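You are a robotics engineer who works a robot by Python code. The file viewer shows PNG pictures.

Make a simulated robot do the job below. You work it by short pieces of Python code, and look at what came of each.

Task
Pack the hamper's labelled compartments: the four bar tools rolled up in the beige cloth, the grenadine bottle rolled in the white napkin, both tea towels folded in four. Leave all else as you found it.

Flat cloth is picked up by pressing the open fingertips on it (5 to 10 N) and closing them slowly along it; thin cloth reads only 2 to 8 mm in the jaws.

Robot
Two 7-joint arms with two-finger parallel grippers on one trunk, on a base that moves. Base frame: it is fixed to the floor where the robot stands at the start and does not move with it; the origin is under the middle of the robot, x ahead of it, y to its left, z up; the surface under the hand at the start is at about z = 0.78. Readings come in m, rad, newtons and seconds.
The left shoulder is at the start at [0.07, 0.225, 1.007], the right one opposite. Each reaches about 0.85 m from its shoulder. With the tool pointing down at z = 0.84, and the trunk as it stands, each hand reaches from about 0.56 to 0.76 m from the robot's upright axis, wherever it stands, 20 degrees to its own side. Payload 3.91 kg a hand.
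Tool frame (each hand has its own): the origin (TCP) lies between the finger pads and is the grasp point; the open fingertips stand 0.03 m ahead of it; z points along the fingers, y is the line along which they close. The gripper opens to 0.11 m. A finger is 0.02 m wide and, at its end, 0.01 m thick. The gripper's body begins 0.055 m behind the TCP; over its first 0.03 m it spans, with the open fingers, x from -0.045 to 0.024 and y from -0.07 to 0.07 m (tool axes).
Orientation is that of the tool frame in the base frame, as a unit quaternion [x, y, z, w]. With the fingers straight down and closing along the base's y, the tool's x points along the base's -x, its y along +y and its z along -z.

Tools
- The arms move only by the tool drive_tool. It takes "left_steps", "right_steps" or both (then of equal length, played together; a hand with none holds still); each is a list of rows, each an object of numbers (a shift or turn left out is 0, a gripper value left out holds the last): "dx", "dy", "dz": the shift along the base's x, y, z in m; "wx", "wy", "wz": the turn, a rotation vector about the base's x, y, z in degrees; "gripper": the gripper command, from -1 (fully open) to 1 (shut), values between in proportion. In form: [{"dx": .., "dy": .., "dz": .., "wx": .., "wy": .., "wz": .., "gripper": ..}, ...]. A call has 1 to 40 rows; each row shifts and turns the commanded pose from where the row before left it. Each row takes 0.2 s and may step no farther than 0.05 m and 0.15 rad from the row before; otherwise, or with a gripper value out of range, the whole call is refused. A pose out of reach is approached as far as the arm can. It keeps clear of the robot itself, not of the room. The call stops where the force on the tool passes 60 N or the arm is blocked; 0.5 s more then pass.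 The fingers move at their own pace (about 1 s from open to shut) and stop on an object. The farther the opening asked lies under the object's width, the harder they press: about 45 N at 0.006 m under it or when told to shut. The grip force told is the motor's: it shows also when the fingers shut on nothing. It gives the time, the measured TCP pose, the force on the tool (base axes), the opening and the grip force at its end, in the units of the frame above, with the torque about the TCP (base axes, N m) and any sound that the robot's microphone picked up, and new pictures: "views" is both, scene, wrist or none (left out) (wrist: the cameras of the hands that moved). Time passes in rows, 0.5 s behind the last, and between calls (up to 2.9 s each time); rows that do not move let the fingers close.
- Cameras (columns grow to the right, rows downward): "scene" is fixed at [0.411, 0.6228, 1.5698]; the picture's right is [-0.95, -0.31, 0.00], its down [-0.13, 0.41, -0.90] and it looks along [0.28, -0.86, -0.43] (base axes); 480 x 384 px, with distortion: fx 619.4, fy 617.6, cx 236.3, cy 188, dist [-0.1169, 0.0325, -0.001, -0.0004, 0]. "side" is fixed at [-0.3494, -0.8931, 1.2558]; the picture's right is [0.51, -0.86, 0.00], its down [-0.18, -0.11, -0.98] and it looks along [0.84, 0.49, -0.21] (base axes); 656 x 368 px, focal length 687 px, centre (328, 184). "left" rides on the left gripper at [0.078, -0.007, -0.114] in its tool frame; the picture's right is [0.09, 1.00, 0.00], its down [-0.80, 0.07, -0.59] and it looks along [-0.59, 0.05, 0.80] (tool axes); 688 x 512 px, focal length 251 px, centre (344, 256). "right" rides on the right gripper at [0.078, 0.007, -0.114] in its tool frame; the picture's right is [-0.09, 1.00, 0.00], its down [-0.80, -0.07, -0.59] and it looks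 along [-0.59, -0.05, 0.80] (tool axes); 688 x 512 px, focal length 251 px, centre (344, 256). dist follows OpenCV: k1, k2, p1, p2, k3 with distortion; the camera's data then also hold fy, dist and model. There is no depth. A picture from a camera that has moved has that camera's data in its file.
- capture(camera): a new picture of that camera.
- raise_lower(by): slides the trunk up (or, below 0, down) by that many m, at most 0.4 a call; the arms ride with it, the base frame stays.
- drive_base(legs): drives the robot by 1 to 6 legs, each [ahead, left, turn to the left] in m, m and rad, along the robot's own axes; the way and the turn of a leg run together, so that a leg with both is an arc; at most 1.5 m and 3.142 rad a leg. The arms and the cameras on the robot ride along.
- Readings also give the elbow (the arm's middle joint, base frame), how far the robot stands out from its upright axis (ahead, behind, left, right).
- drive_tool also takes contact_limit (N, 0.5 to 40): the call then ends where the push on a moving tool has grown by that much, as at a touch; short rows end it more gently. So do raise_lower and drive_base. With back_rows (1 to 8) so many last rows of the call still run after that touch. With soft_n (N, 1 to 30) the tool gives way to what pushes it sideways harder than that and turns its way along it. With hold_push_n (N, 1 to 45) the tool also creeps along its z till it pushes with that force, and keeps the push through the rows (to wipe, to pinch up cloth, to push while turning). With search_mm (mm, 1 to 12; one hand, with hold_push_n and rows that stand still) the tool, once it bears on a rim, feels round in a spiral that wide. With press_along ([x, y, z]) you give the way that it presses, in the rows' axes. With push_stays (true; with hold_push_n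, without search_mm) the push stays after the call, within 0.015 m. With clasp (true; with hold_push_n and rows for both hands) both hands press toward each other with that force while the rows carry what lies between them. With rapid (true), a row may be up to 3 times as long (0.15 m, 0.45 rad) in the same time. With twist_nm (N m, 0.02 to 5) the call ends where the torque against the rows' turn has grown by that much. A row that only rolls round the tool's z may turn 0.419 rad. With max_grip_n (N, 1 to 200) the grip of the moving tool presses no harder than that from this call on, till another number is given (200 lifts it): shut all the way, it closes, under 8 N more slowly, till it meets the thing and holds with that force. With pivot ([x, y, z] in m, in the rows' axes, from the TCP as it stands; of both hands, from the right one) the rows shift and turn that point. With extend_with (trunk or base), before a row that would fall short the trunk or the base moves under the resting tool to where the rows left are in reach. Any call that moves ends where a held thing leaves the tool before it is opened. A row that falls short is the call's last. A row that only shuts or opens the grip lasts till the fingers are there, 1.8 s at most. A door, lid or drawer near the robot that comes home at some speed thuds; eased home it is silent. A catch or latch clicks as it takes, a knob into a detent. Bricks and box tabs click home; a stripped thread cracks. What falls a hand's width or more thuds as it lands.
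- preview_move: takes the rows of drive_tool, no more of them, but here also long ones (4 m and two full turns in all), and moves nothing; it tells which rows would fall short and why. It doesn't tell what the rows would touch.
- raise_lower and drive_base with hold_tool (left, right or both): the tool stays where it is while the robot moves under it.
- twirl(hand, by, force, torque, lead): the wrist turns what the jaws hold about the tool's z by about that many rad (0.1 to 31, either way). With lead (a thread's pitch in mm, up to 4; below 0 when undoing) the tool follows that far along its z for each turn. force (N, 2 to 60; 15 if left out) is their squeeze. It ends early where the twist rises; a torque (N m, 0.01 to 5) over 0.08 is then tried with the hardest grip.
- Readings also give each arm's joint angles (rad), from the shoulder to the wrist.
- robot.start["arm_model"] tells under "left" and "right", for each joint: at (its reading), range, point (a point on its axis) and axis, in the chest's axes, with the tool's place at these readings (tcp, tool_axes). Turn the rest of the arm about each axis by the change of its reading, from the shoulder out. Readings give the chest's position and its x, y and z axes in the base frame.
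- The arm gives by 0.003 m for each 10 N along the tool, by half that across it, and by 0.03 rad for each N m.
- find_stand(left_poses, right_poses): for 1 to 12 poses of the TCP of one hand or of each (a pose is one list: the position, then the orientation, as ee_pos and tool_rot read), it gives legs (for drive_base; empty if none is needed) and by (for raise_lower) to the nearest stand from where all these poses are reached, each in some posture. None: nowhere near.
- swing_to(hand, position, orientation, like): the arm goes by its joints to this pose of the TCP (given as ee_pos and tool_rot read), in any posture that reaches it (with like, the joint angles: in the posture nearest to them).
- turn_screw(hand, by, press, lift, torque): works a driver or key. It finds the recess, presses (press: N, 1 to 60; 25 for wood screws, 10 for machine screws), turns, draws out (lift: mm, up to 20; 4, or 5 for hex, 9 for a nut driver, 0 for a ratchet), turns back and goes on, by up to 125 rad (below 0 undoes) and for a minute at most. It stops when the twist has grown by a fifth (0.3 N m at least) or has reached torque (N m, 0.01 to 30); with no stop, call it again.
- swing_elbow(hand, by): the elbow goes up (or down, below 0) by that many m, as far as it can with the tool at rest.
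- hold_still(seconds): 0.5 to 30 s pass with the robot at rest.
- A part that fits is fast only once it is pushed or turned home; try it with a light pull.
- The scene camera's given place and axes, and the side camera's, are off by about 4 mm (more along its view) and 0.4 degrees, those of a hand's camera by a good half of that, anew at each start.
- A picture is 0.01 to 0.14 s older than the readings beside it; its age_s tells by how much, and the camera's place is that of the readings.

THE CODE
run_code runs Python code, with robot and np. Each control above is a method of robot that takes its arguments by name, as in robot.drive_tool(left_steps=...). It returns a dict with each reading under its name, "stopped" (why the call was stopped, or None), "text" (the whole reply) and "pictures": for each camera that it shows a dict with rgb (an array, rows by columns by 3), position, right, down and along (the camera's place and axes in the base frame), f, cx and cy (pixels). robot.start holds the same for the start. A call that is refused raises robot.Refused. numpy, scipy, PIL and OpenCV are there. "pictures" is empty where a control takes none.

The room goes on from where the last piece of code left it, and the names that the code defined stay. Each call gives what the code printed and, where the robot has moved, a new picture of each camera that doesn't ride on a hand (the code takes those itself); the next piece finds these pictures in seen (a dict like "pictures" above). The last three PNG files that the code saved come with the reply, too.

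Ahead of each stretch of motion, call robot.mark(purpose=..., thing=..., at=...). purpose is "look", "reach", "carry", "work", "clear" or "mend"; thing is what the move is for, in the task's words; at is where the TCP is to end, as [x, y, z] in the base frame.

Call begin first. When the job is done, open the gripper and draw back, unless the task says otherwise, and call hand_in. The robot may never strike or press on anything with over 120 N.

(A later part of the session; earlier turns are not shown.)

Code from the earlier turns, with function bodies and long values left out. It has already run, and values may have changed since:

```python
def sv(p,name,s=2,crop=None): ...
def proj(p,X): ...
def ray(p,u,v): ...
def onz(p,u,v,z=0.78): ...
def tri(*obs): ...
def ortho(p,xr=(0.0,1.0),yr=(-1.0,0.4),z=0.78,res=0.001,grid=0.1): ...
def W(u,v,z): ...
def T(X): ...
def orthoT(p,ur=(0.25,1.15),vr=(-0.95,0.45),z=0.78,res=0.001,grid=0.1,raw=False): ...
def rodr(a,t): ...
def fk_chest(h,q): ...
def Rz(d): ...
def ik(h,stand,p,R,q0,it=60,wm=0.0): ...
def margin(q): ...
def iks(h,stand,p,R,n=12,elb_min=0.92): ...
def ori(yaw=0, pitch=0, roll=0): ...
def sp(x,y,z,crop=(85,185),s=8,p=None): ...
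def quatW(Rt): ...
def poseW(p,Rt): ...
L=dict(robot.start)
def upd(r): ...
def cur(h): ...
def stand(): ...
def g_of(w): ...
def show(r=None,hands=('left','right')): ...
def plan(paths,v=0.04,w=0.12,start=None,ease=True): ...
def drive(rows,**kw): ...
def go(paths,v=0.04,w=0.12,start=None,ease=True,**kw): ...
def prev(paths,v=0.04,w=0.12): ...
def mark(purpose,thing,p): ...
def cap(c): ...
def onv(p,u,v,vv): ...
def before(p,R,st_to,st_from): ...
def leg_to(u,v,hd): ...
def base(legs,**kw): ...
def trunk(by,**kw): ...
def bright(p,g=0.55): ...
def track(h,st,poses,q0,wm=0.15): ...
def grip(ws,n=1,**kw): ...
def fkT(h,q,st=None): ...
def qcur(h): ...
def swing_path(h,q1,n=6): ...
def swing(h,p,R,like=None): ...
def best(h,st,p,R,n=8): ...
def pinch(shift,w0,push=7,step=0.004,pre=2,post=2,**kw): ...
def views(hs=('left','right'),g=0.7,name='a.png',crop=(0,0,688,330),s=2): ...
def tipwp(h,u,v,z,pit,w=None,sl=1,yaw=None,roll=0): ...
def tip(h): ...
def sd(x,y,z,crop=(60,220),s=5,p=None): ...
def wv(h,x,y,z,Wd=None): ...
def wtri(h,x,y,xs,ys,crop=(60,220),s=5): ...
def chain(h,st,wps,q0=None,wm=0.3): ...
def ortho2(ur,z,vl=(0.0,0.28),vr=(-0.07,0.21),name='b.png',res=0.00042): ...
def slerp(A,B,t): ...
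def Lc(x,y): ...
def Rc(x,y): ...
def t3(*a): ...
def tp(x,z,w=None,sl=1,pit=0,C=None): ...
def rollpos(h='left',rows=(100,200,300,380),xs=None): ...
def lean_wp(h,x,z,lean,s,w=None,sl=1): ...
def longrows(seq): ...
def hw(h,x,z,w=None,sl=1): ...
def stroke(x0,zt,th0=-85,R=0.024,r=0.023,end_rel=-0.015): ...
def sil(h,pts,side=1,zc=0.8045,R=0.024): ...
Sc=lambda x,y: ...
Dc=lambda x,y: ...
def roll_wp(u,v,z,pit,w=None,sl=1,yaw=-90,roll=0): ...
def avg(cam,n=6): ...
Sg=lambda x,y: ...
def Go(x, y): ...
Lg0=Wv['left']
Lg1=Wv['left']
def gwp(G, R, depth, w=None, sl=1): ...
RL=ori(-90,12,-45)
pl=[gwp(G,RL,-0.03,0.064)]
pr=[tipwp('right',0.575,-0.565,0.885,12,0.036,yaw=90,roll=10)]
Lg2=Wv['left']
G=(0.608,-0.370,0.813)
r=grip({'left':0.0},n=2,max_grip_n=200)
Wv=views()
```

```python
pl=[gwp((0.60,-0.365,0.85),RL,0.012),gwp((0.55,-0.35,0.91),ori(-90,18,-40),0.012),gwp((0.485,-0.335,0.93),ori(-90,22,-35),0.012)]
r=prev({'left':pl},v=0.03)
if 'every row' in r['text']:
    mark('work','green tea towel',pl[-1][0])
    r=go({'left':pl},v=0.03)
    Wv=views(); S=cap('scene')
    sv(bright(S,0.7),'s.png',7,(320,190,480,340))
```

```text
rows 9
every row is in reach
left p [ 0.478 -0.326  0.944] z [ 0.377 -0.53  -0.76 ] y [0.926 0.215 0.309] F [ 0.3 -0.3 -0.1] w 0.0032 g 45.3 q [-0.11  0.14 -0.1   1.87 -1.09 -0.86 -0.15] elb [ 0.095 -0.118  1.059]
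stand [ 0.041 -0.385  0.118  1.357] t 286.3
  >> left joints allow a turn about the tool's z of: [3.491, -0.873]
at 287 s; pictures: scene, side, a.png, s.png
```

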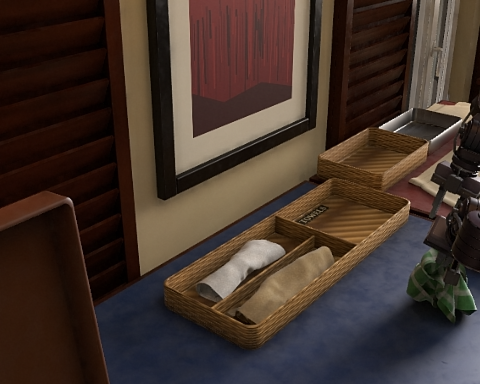

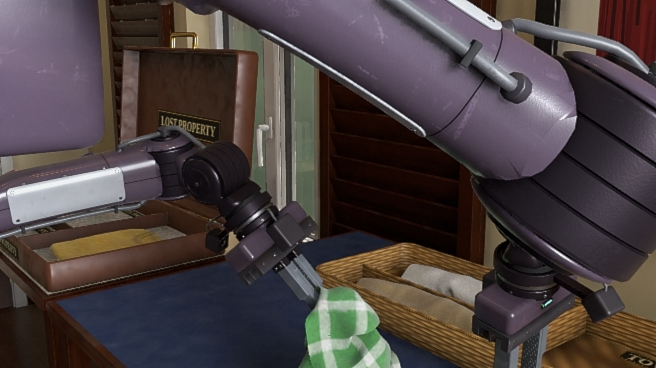

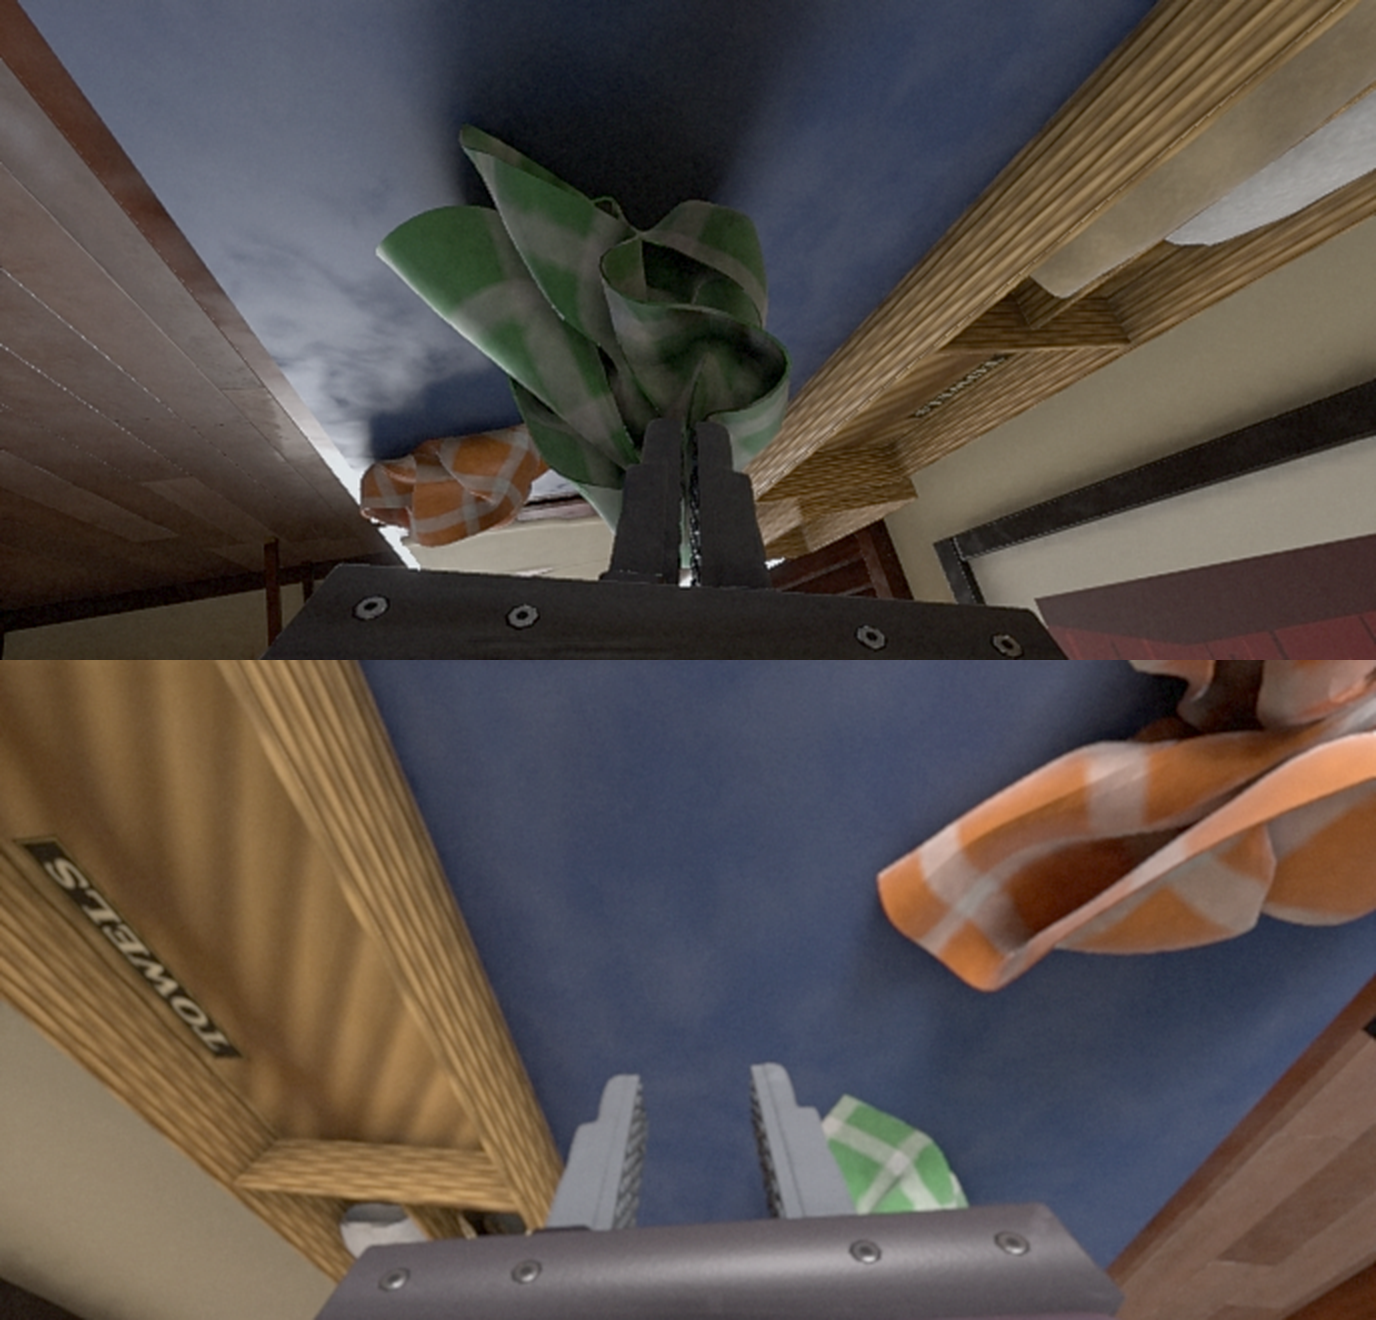

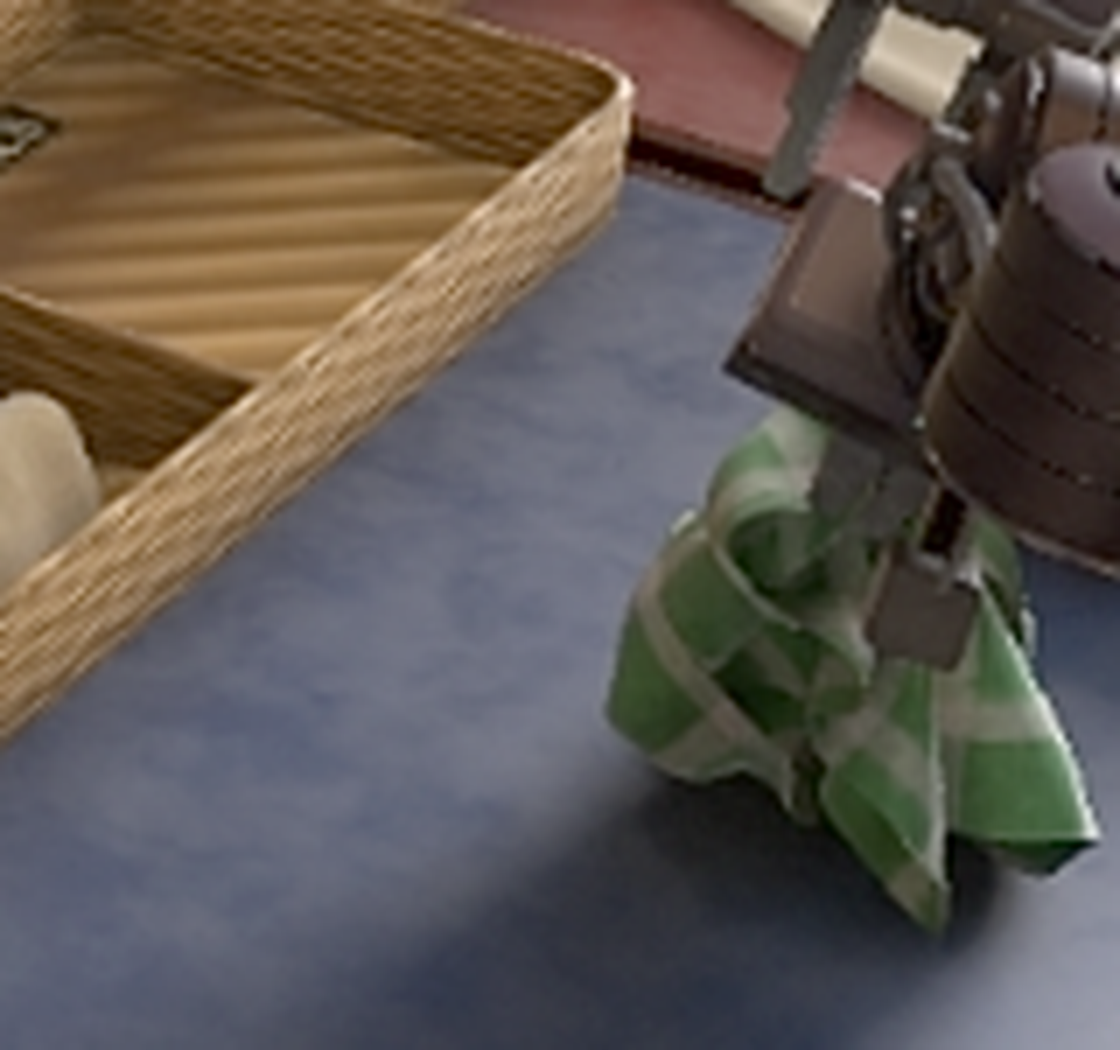

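```python
Wl=avg('left',4); Sd=avg('side',3); Sa=avg('scene',5)
sv(bright(Wl,0.5),'a.png',5,(170,50,420,280))
sv(bright(Sd,0.8),'d.png',8,(270,260,420,368))
sv(Wv['right'],'b.png',8,(390,200,510,290))
```

```text
at 287 s; pictures: a.png, d.png, b.png
```

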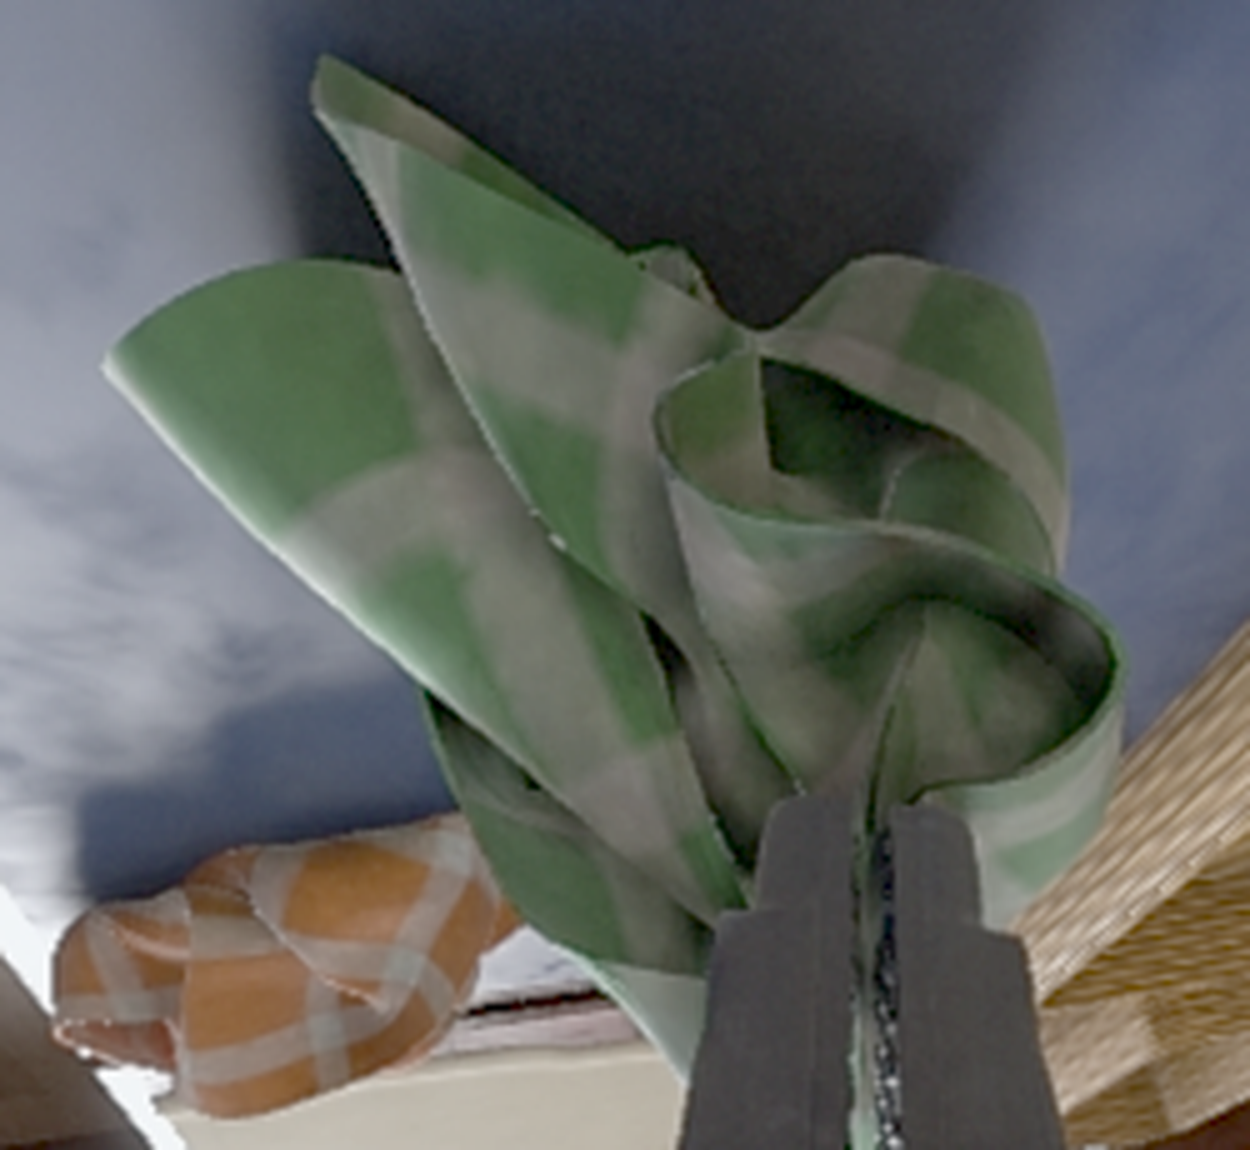

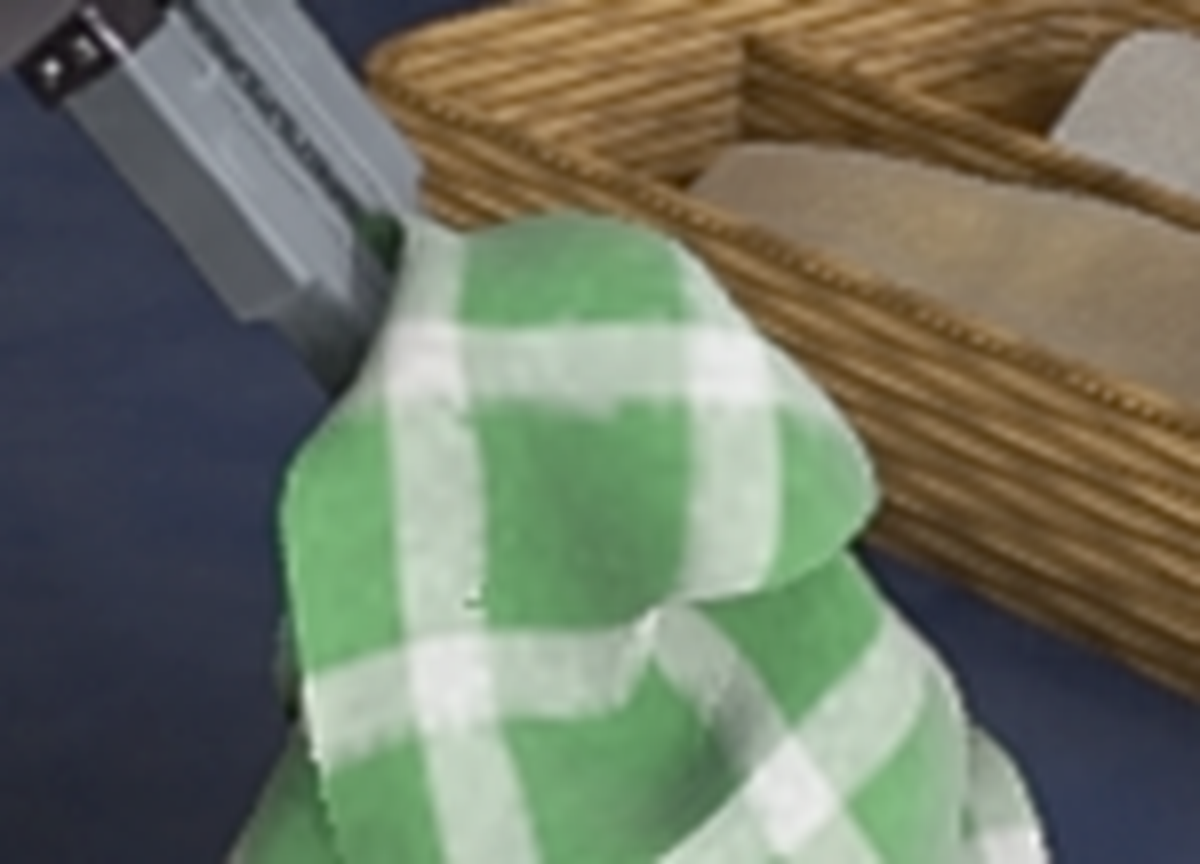

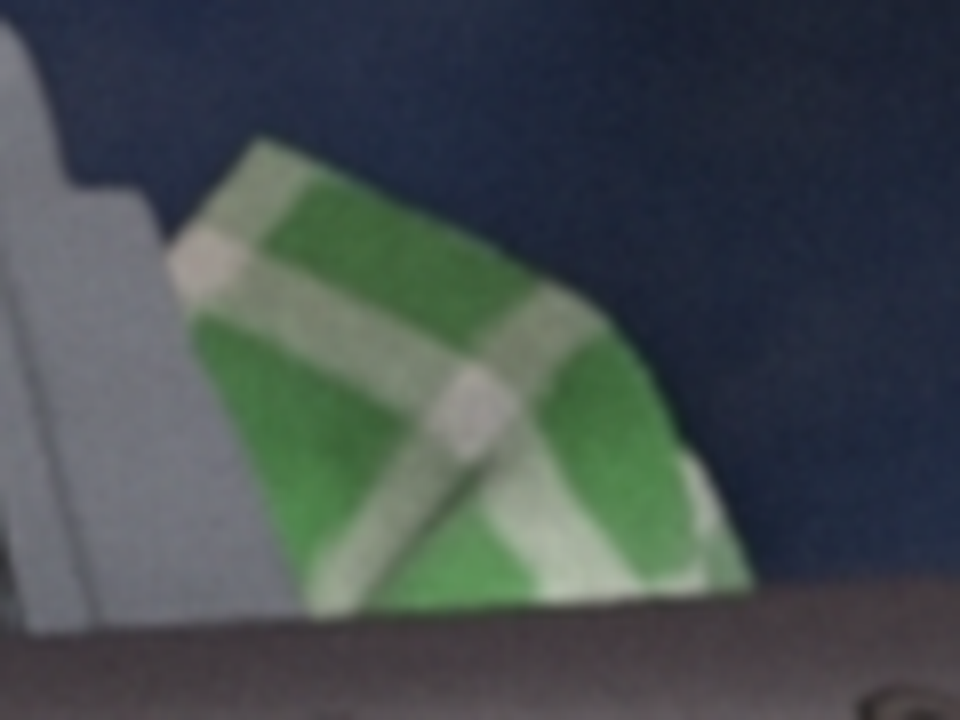

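```python
Rb=lambda x,y,z=0.781:T(onz(Wv['right'],390+x/8,200+y/8,z))
B=Rb(262,137); e1=Rb(170,258)-B; e2=Rb(545,281)-B
print(B,e1,e2,np.linalg.norm(e1),np.linalg.norm(e2),np.degrees(np.arctan2(e1[1],e1[0])),np.degrees(np.arctan2(e2[1],e2[0])))
print('cross',Rb(205,268),Rb(472,410))
print(tip('left'),np.linalg.norm(tip('left')-B))
```

```text
[ 0.518 -0.487  0.781] [0.011 0.022 0.   ] [-0.041  0.025  0.   ] 0.024721547777854624 0.047424101629169615 64.48582490646396 148.8358159837866
cross [ 0.523 -0.463  0.781] [ 0.482 -0.436  0.781]
[ 0.49  -0.341  0.921] 0.20389114572822212
at 287 s; pictures: none, as the robot has not moved
```

```python
dg=np.array([np.cos(np.radians(107)),np.sin(np.radians(107)),0]); Q=B+0.022*dg
pr=[tipwp('right',Q[0]+0.008,Q[1]-0.02,0.82,2,0.03,yaw=105),tipwp('right',Q[0],Q[1],0.795,0,0.03,1.5,yaw=107),tipwp('right',Q[0],Q[1],0.7835,0,0.03,3,yaw=107)]
r=prev({'right':pr})
if 'every row' in r['text']:
    mark('reach','green tea towel',pr[-1][0])
    r=go({'right':pr})
    Wv=views()
```

```text
rows 8
every row is in reach
right p [ 0.51  -0.467  0.814] z [ 0.004  0.    -1.   ] y [-0.955 -0.296 -0.004] F [-1.   0.6  0.1] w 0.0308 g 0.0 q [ 0.81  0.3  -1.25  1.07 -1.2  -0.64  0.23] elb [ 0.322 -0.679  1.16 ]
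stand [ 0.041 -0.384  0.118  1.357] t 289.3
  >> right joints allow a turn about the tool's z of: [5.061, -4.014]
at 289 s; pictures: scene, side, a.png
```

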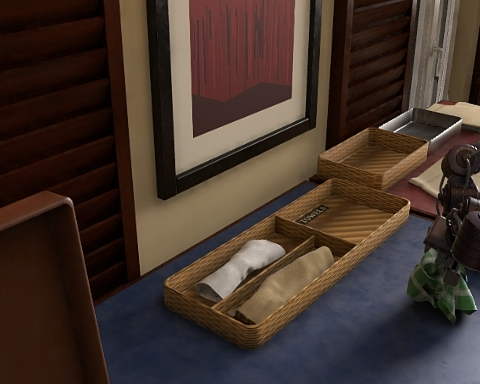

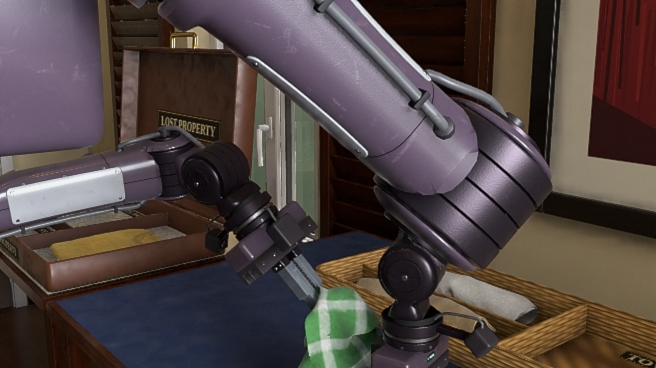

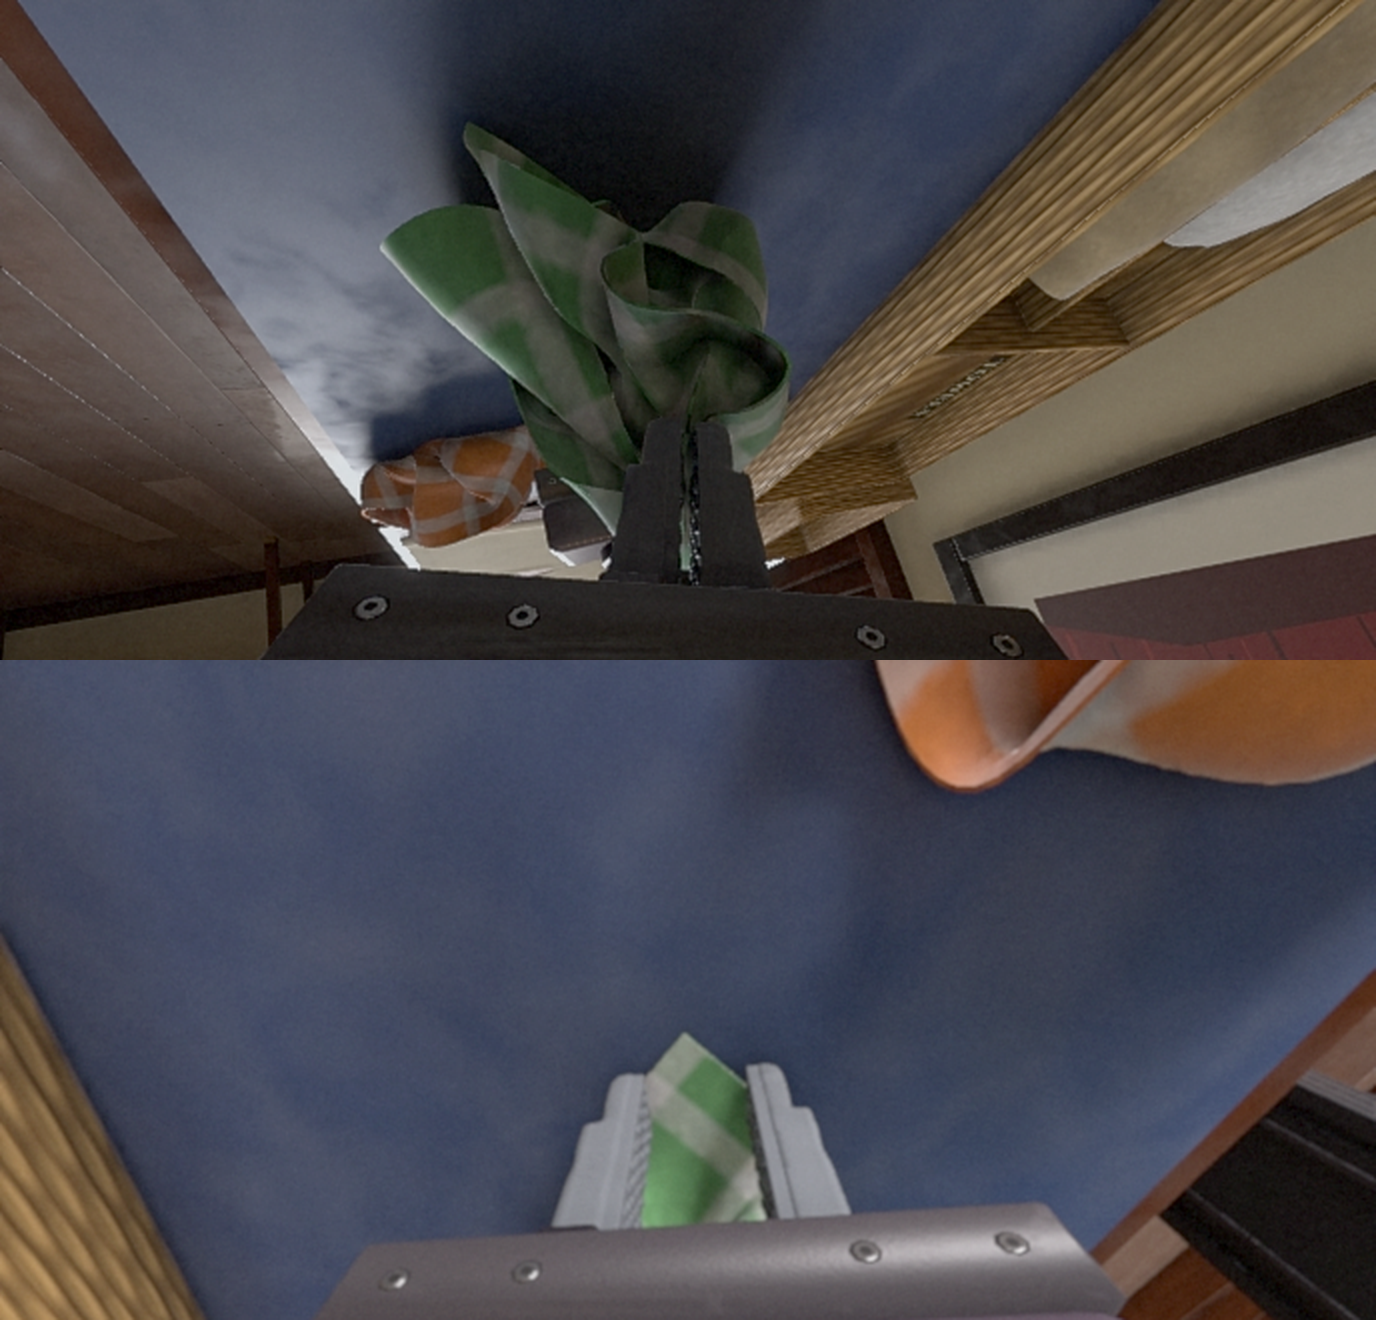

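```python
mark('work','green tea towel',cur('right')[0])
r=pinch({'right':(0,0,0)},0.03,push=8,max_grip_n=200)
Wv=views()
```

```text
right p [ 0.512 -0.466  0.811] z [-0.001  0.003 -1.   ] y [-0.954 -0.299  0.   ] F [-0.3  1.8  7.2] w 0.0021 g 45.1 q [ 0.81  0.29 -1.25  1.05 -1.19 -0.63  0.21] elb [ 0.322 -0.677  1.16 ]
stand [ 0.04  -0.383  0.118  1.357] t 293.3
  >> right joints allow a turn about the tool's z of: [4.887, -4.014]
at 293 s; pictures: scene, side, a.png
```

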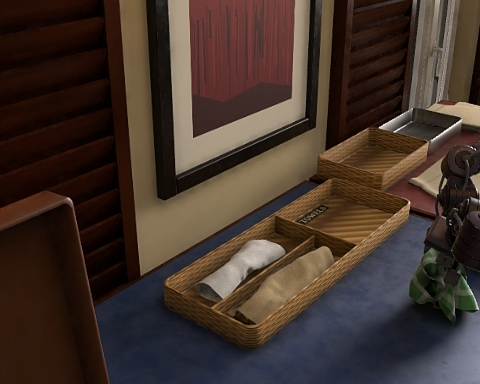

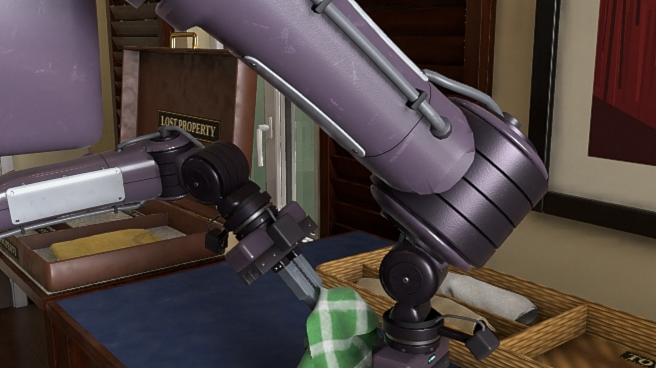

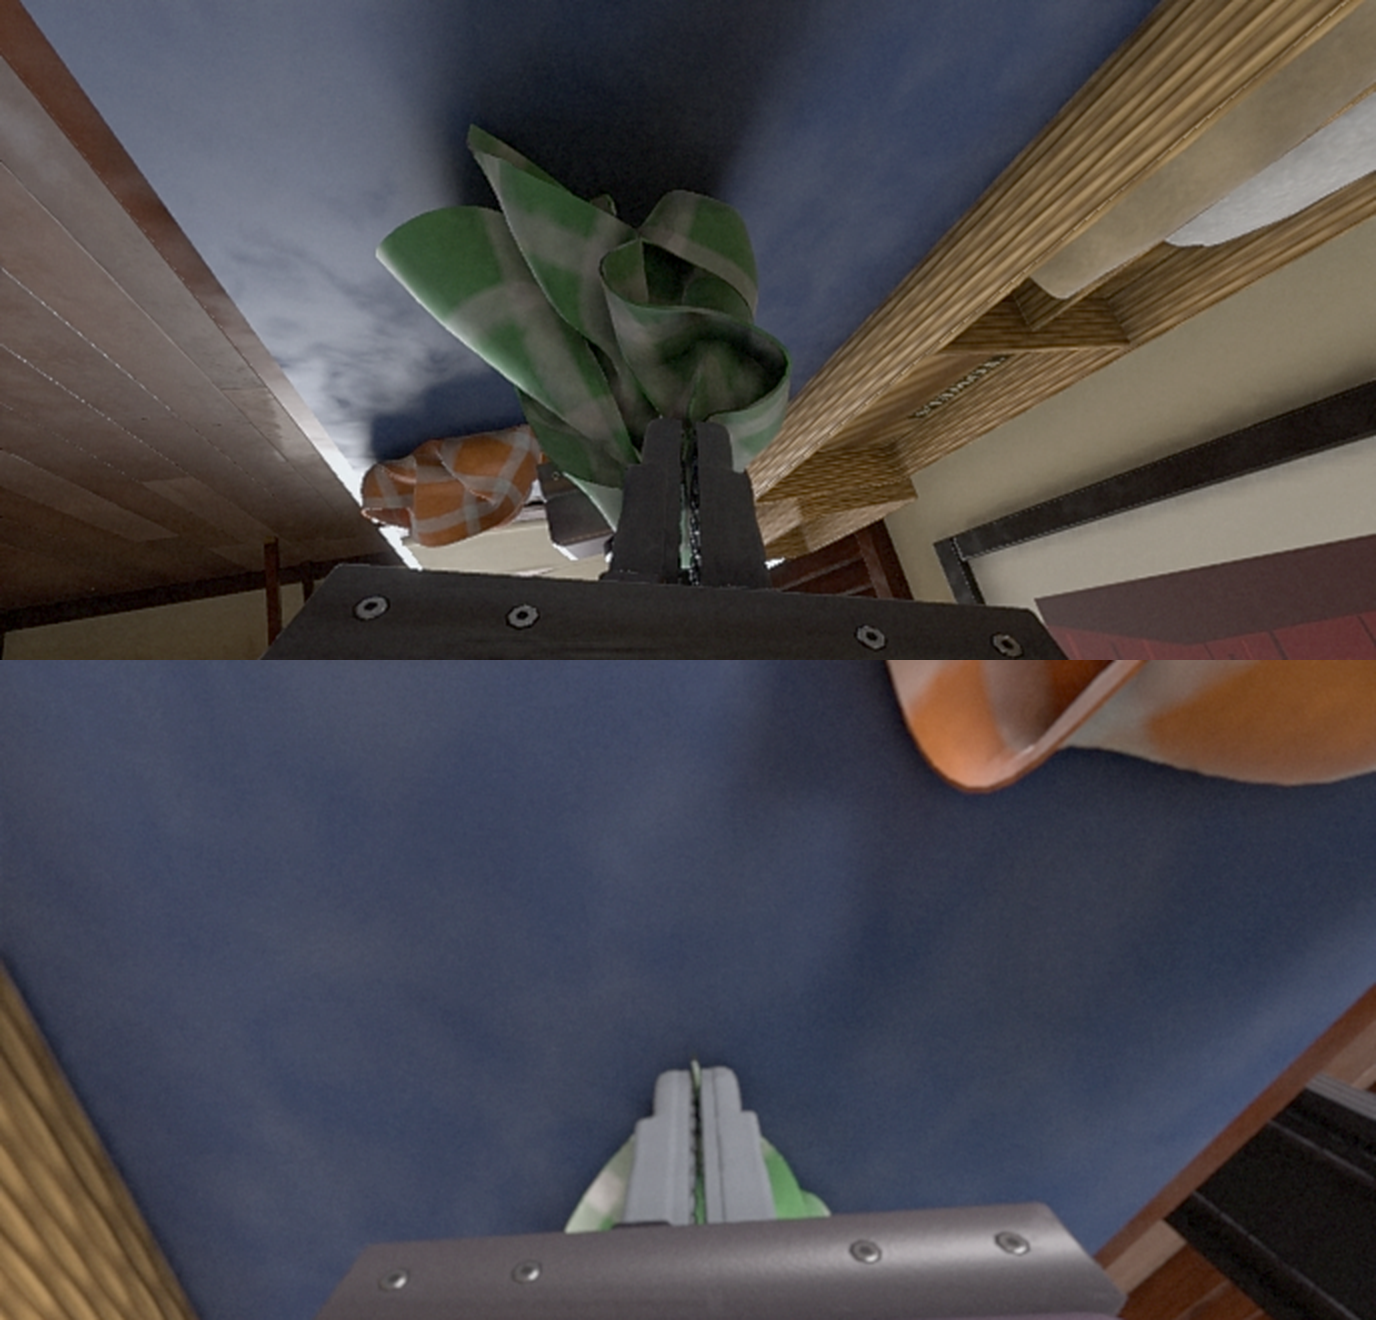

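```python
print(L['trunk travel left (down, up)'])
def two(u,vc,z,sep,pit,lean,sl=1,w=None,dz=0,du=0):
    """grip points sep apart about (u,vc,z)"""
    return {'left':gwp((u+du,vc+sep/2,z+dz),ori(-90,pit,-lean),0.010,w,sl),'right':gwp((u-du,vc-sep/2,z-dz),ori(90,pit,lean),0.008,w,sl)}
def seq(*ws): return {h:[w[h] for w in ws] for h in ('left','right')}
for pit,lean,z in ((35,30,1.2),(45,30,1.2),(45,40,1.2),(55,30,1.25)):
    P1=seq(two(0.49,-0.39,0.93,0.17,22,25,dz=0.04,du=-0.005),two(0.48,-0.365,1.07,0.19,(22+pit)/2,lean),two(0.47,-0.35,z,0.20,pit,lean))
    print(pit,lean,z); r=prev(P1)
```

```text
[-0.852, 0.088]
35 30 1.2
rows 16
every row is in reach
45 30 1.2
rows 16
left hand would fall short: row 15, 16 (row 15: joint 4, 5 at its end (1 is at the shoulder); short by 0.028 m and 0.035 rad; the last pose is in reach with the trunk moved by -0.15 m; with extend_with the robot looks for a place from which the rows are in reach)
right hand would fall short: row 16 (row 16: joint 4, 5 at its end (1 is at the shoulder); short by 0.01 m and 0.017 rad; the last pose is in reach with the trunk moved by 0.05 m; with extend_with the robot looks for a place from which the rows are in reach)
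45 40 1.2
rows 16
left hand would fall short: row 15, 16 (row 15: joint 4, 5 at its end (1 is at the shoulder); short by 0.021 m and 0.035 rad; the last pose is in reach with the trunk moved by 0.05 m; with extend_with the robot looks for a place from which the rows are in reach)
right hand would fall short: row 15, 16 (row 15: joint 4, 5 at its end (1 is at the shoulder); short by 0.01 m and 0.017 rad; the last pose is in reach with the trunk moved by 0.05 m; with extend_with the robot looks for a place from which the rows are in reach)
55 30 1.25
rows 17
left hand would fall short: row 14, 15, 16, 17 (row 14: joint 4, 5 at its end (1 is at the shoulder); short by 0.014 m and 0.017 rad; the last pose is in reach with the trunk moved by -0.15 m; with extend_with the robot looks for a place from which the rows are in reach)
right hand would fall short: row 15, 16, 17 (row 15: joint 4, 5 at its end (1 is at the shoulder); short by 0.037 m and 0.052 rad; the last pose is in reach with the trunk moved by -0.1 m; with extend_with the robot looks for a place from which the rows are in reach)
at 293 s; pictures: scene, side
```

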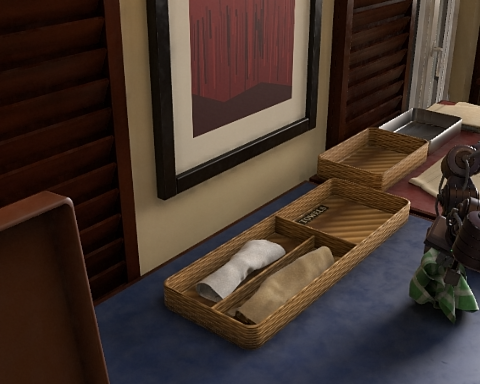

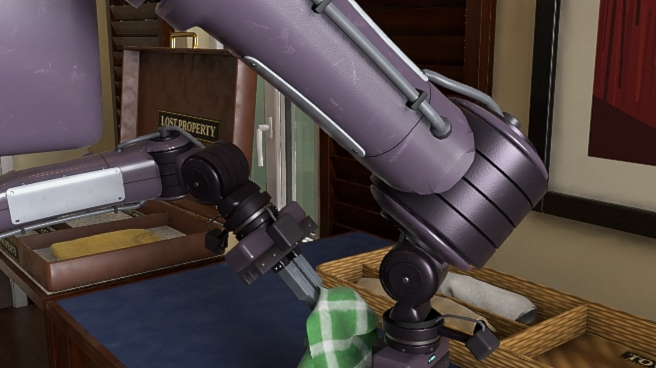

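```python
P1=seq(two(0.495,-0.39,0.93,0.17,20,25,dz=0.04,du=-0.005),two(0.495,-0.365,1.06,0.195,28,30),two(0.495,-0.35,1.19,0.205,35,30))
r=prev(P1)
if 'every row' in r['text']:
    mark('work','green tea towel',P1['left'][-1][0])
    r=go(P1)
    Wv=views(); S=cap('scene'); Sd=cap('side')
    sv(bright(S,0.7),'s.png',3,(240,0,480,384)); sv(Sd,'d.png',2)
```

```text
rows 16
every row is in reach
left p [ 0.484 -0.24   1.204] z [ 0.569 -0.407 -0.714] y [0.822 0.283 0.494] F [-2.8 -2.1 -1.1] w 0.0032 g 44.9 q [ 0.76  1.04 -0.44  2.4  -1.4  -0.35  1.18] elb [0.229 0.095 1.254]
right p [ 0.482 -0.463  1.202] z [ 0.572  0.409 -0.711] y [-0.82   0.294 -0.49 ] F [-3.5  1.3 -0.3] w 0.0021 g 45.0 q [ 1.16  0.91 -0.92  2.38 -1.35 -0.46  1.41] elb [ 0.29  -0.837  1.29 ]
stand [ 0.041 -0.384  0.118  1.356] t 297.7
  >> left joints allow a turn about the tool's z of: [4.189, -1.745] | right joints allow a turn about the tool's z of: [1.571, -4.363]
at 299 s; pictures: scene, side, a.png, s.png, d.png
```

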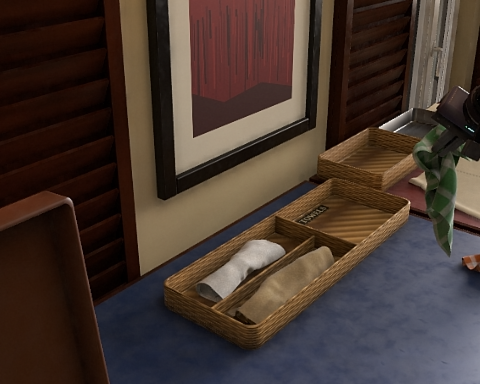

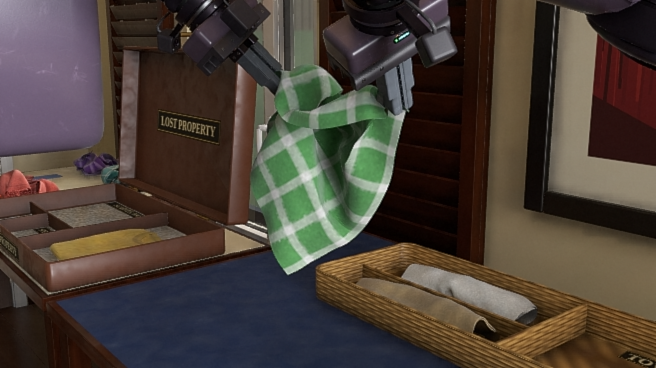

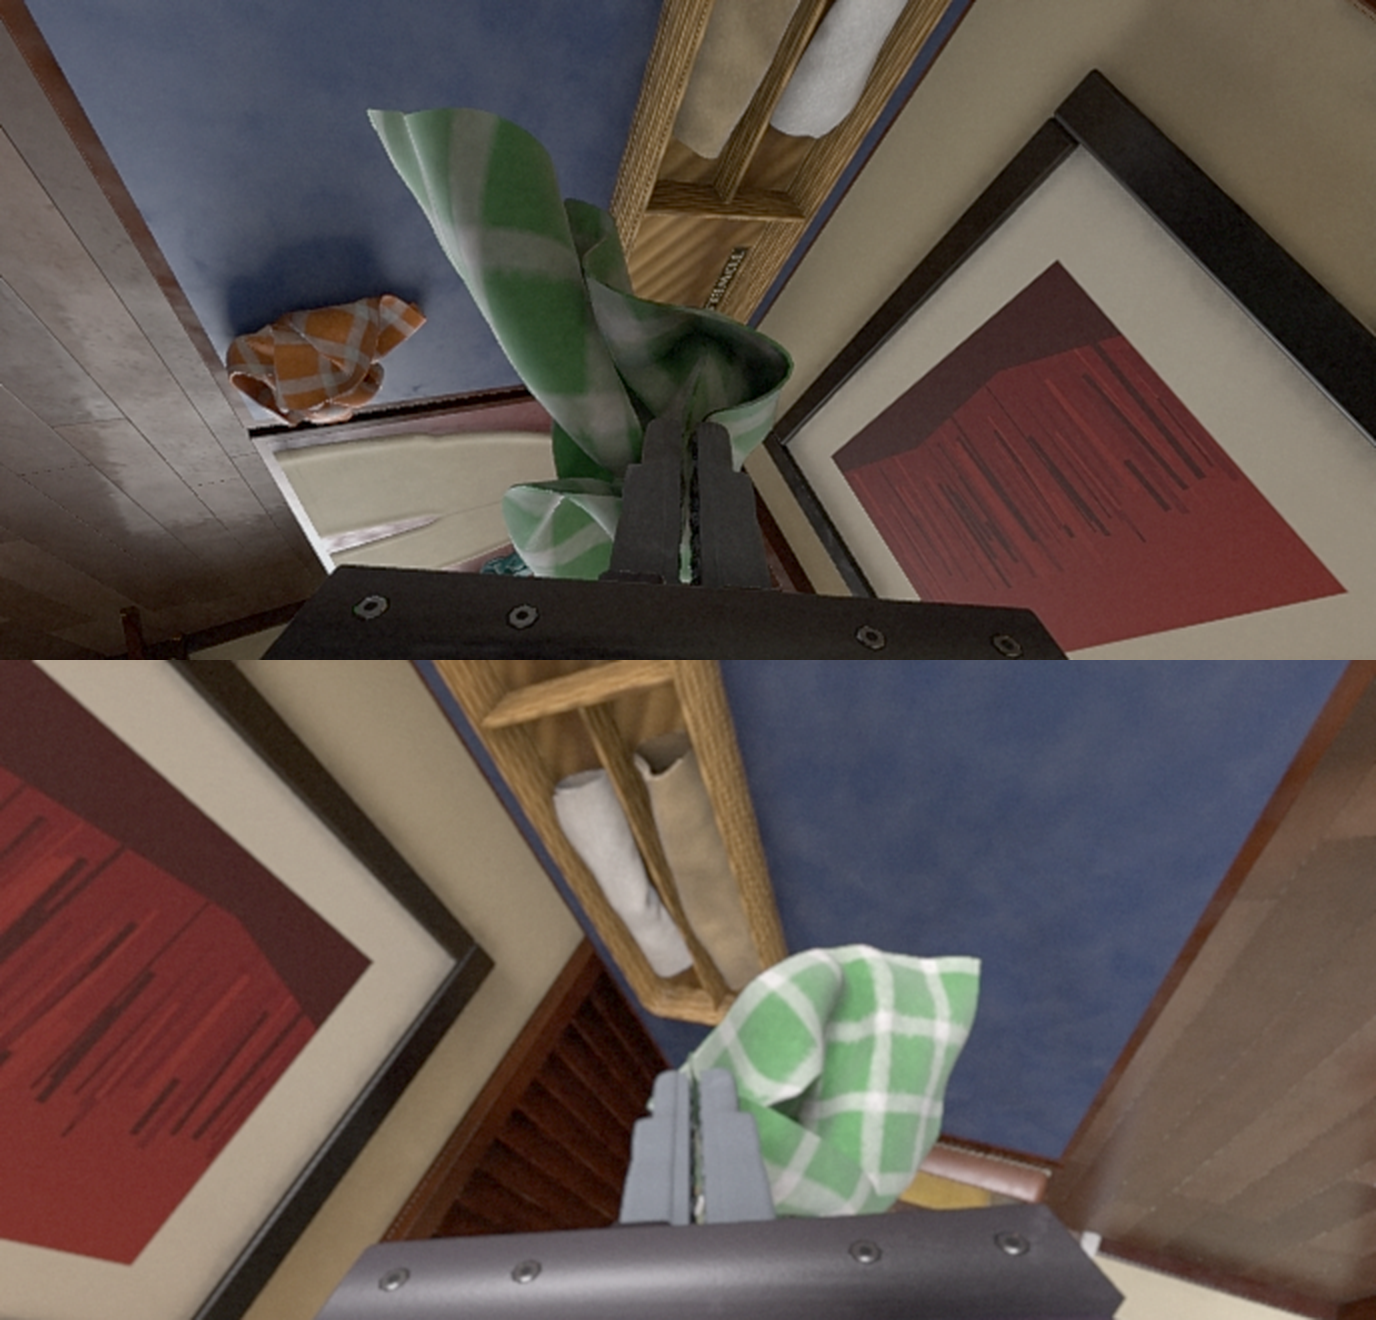

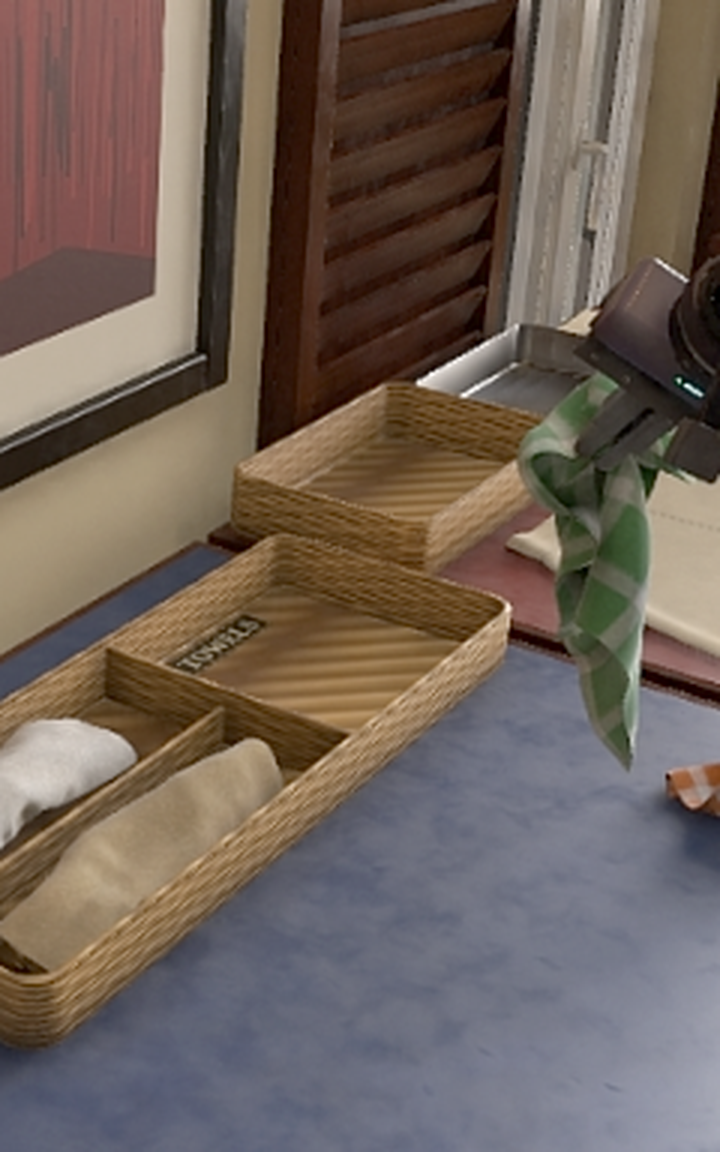

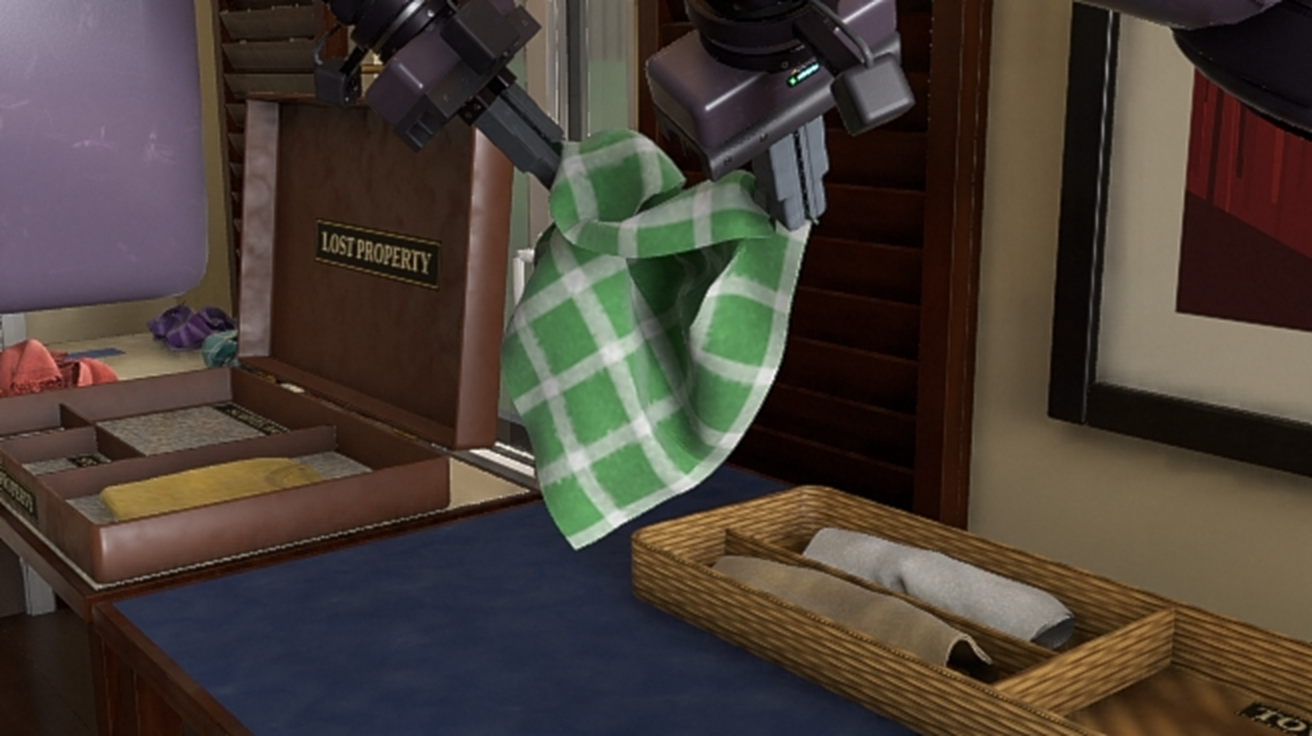

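```python
Sd=avg('side',4); Wl=avg('left',4); Sa=avg('scene',5)
sv(Sd,'d.png',6,(235,50,425,285))
sv(bright(Wl,0.5),'a.png',5,(170,40,420,300))
sv(bright(Sa,0.6),'s.png',8,(395,110,480,265))
```

```text
at 299 s; pictures: d.png, a.png, s.png
```

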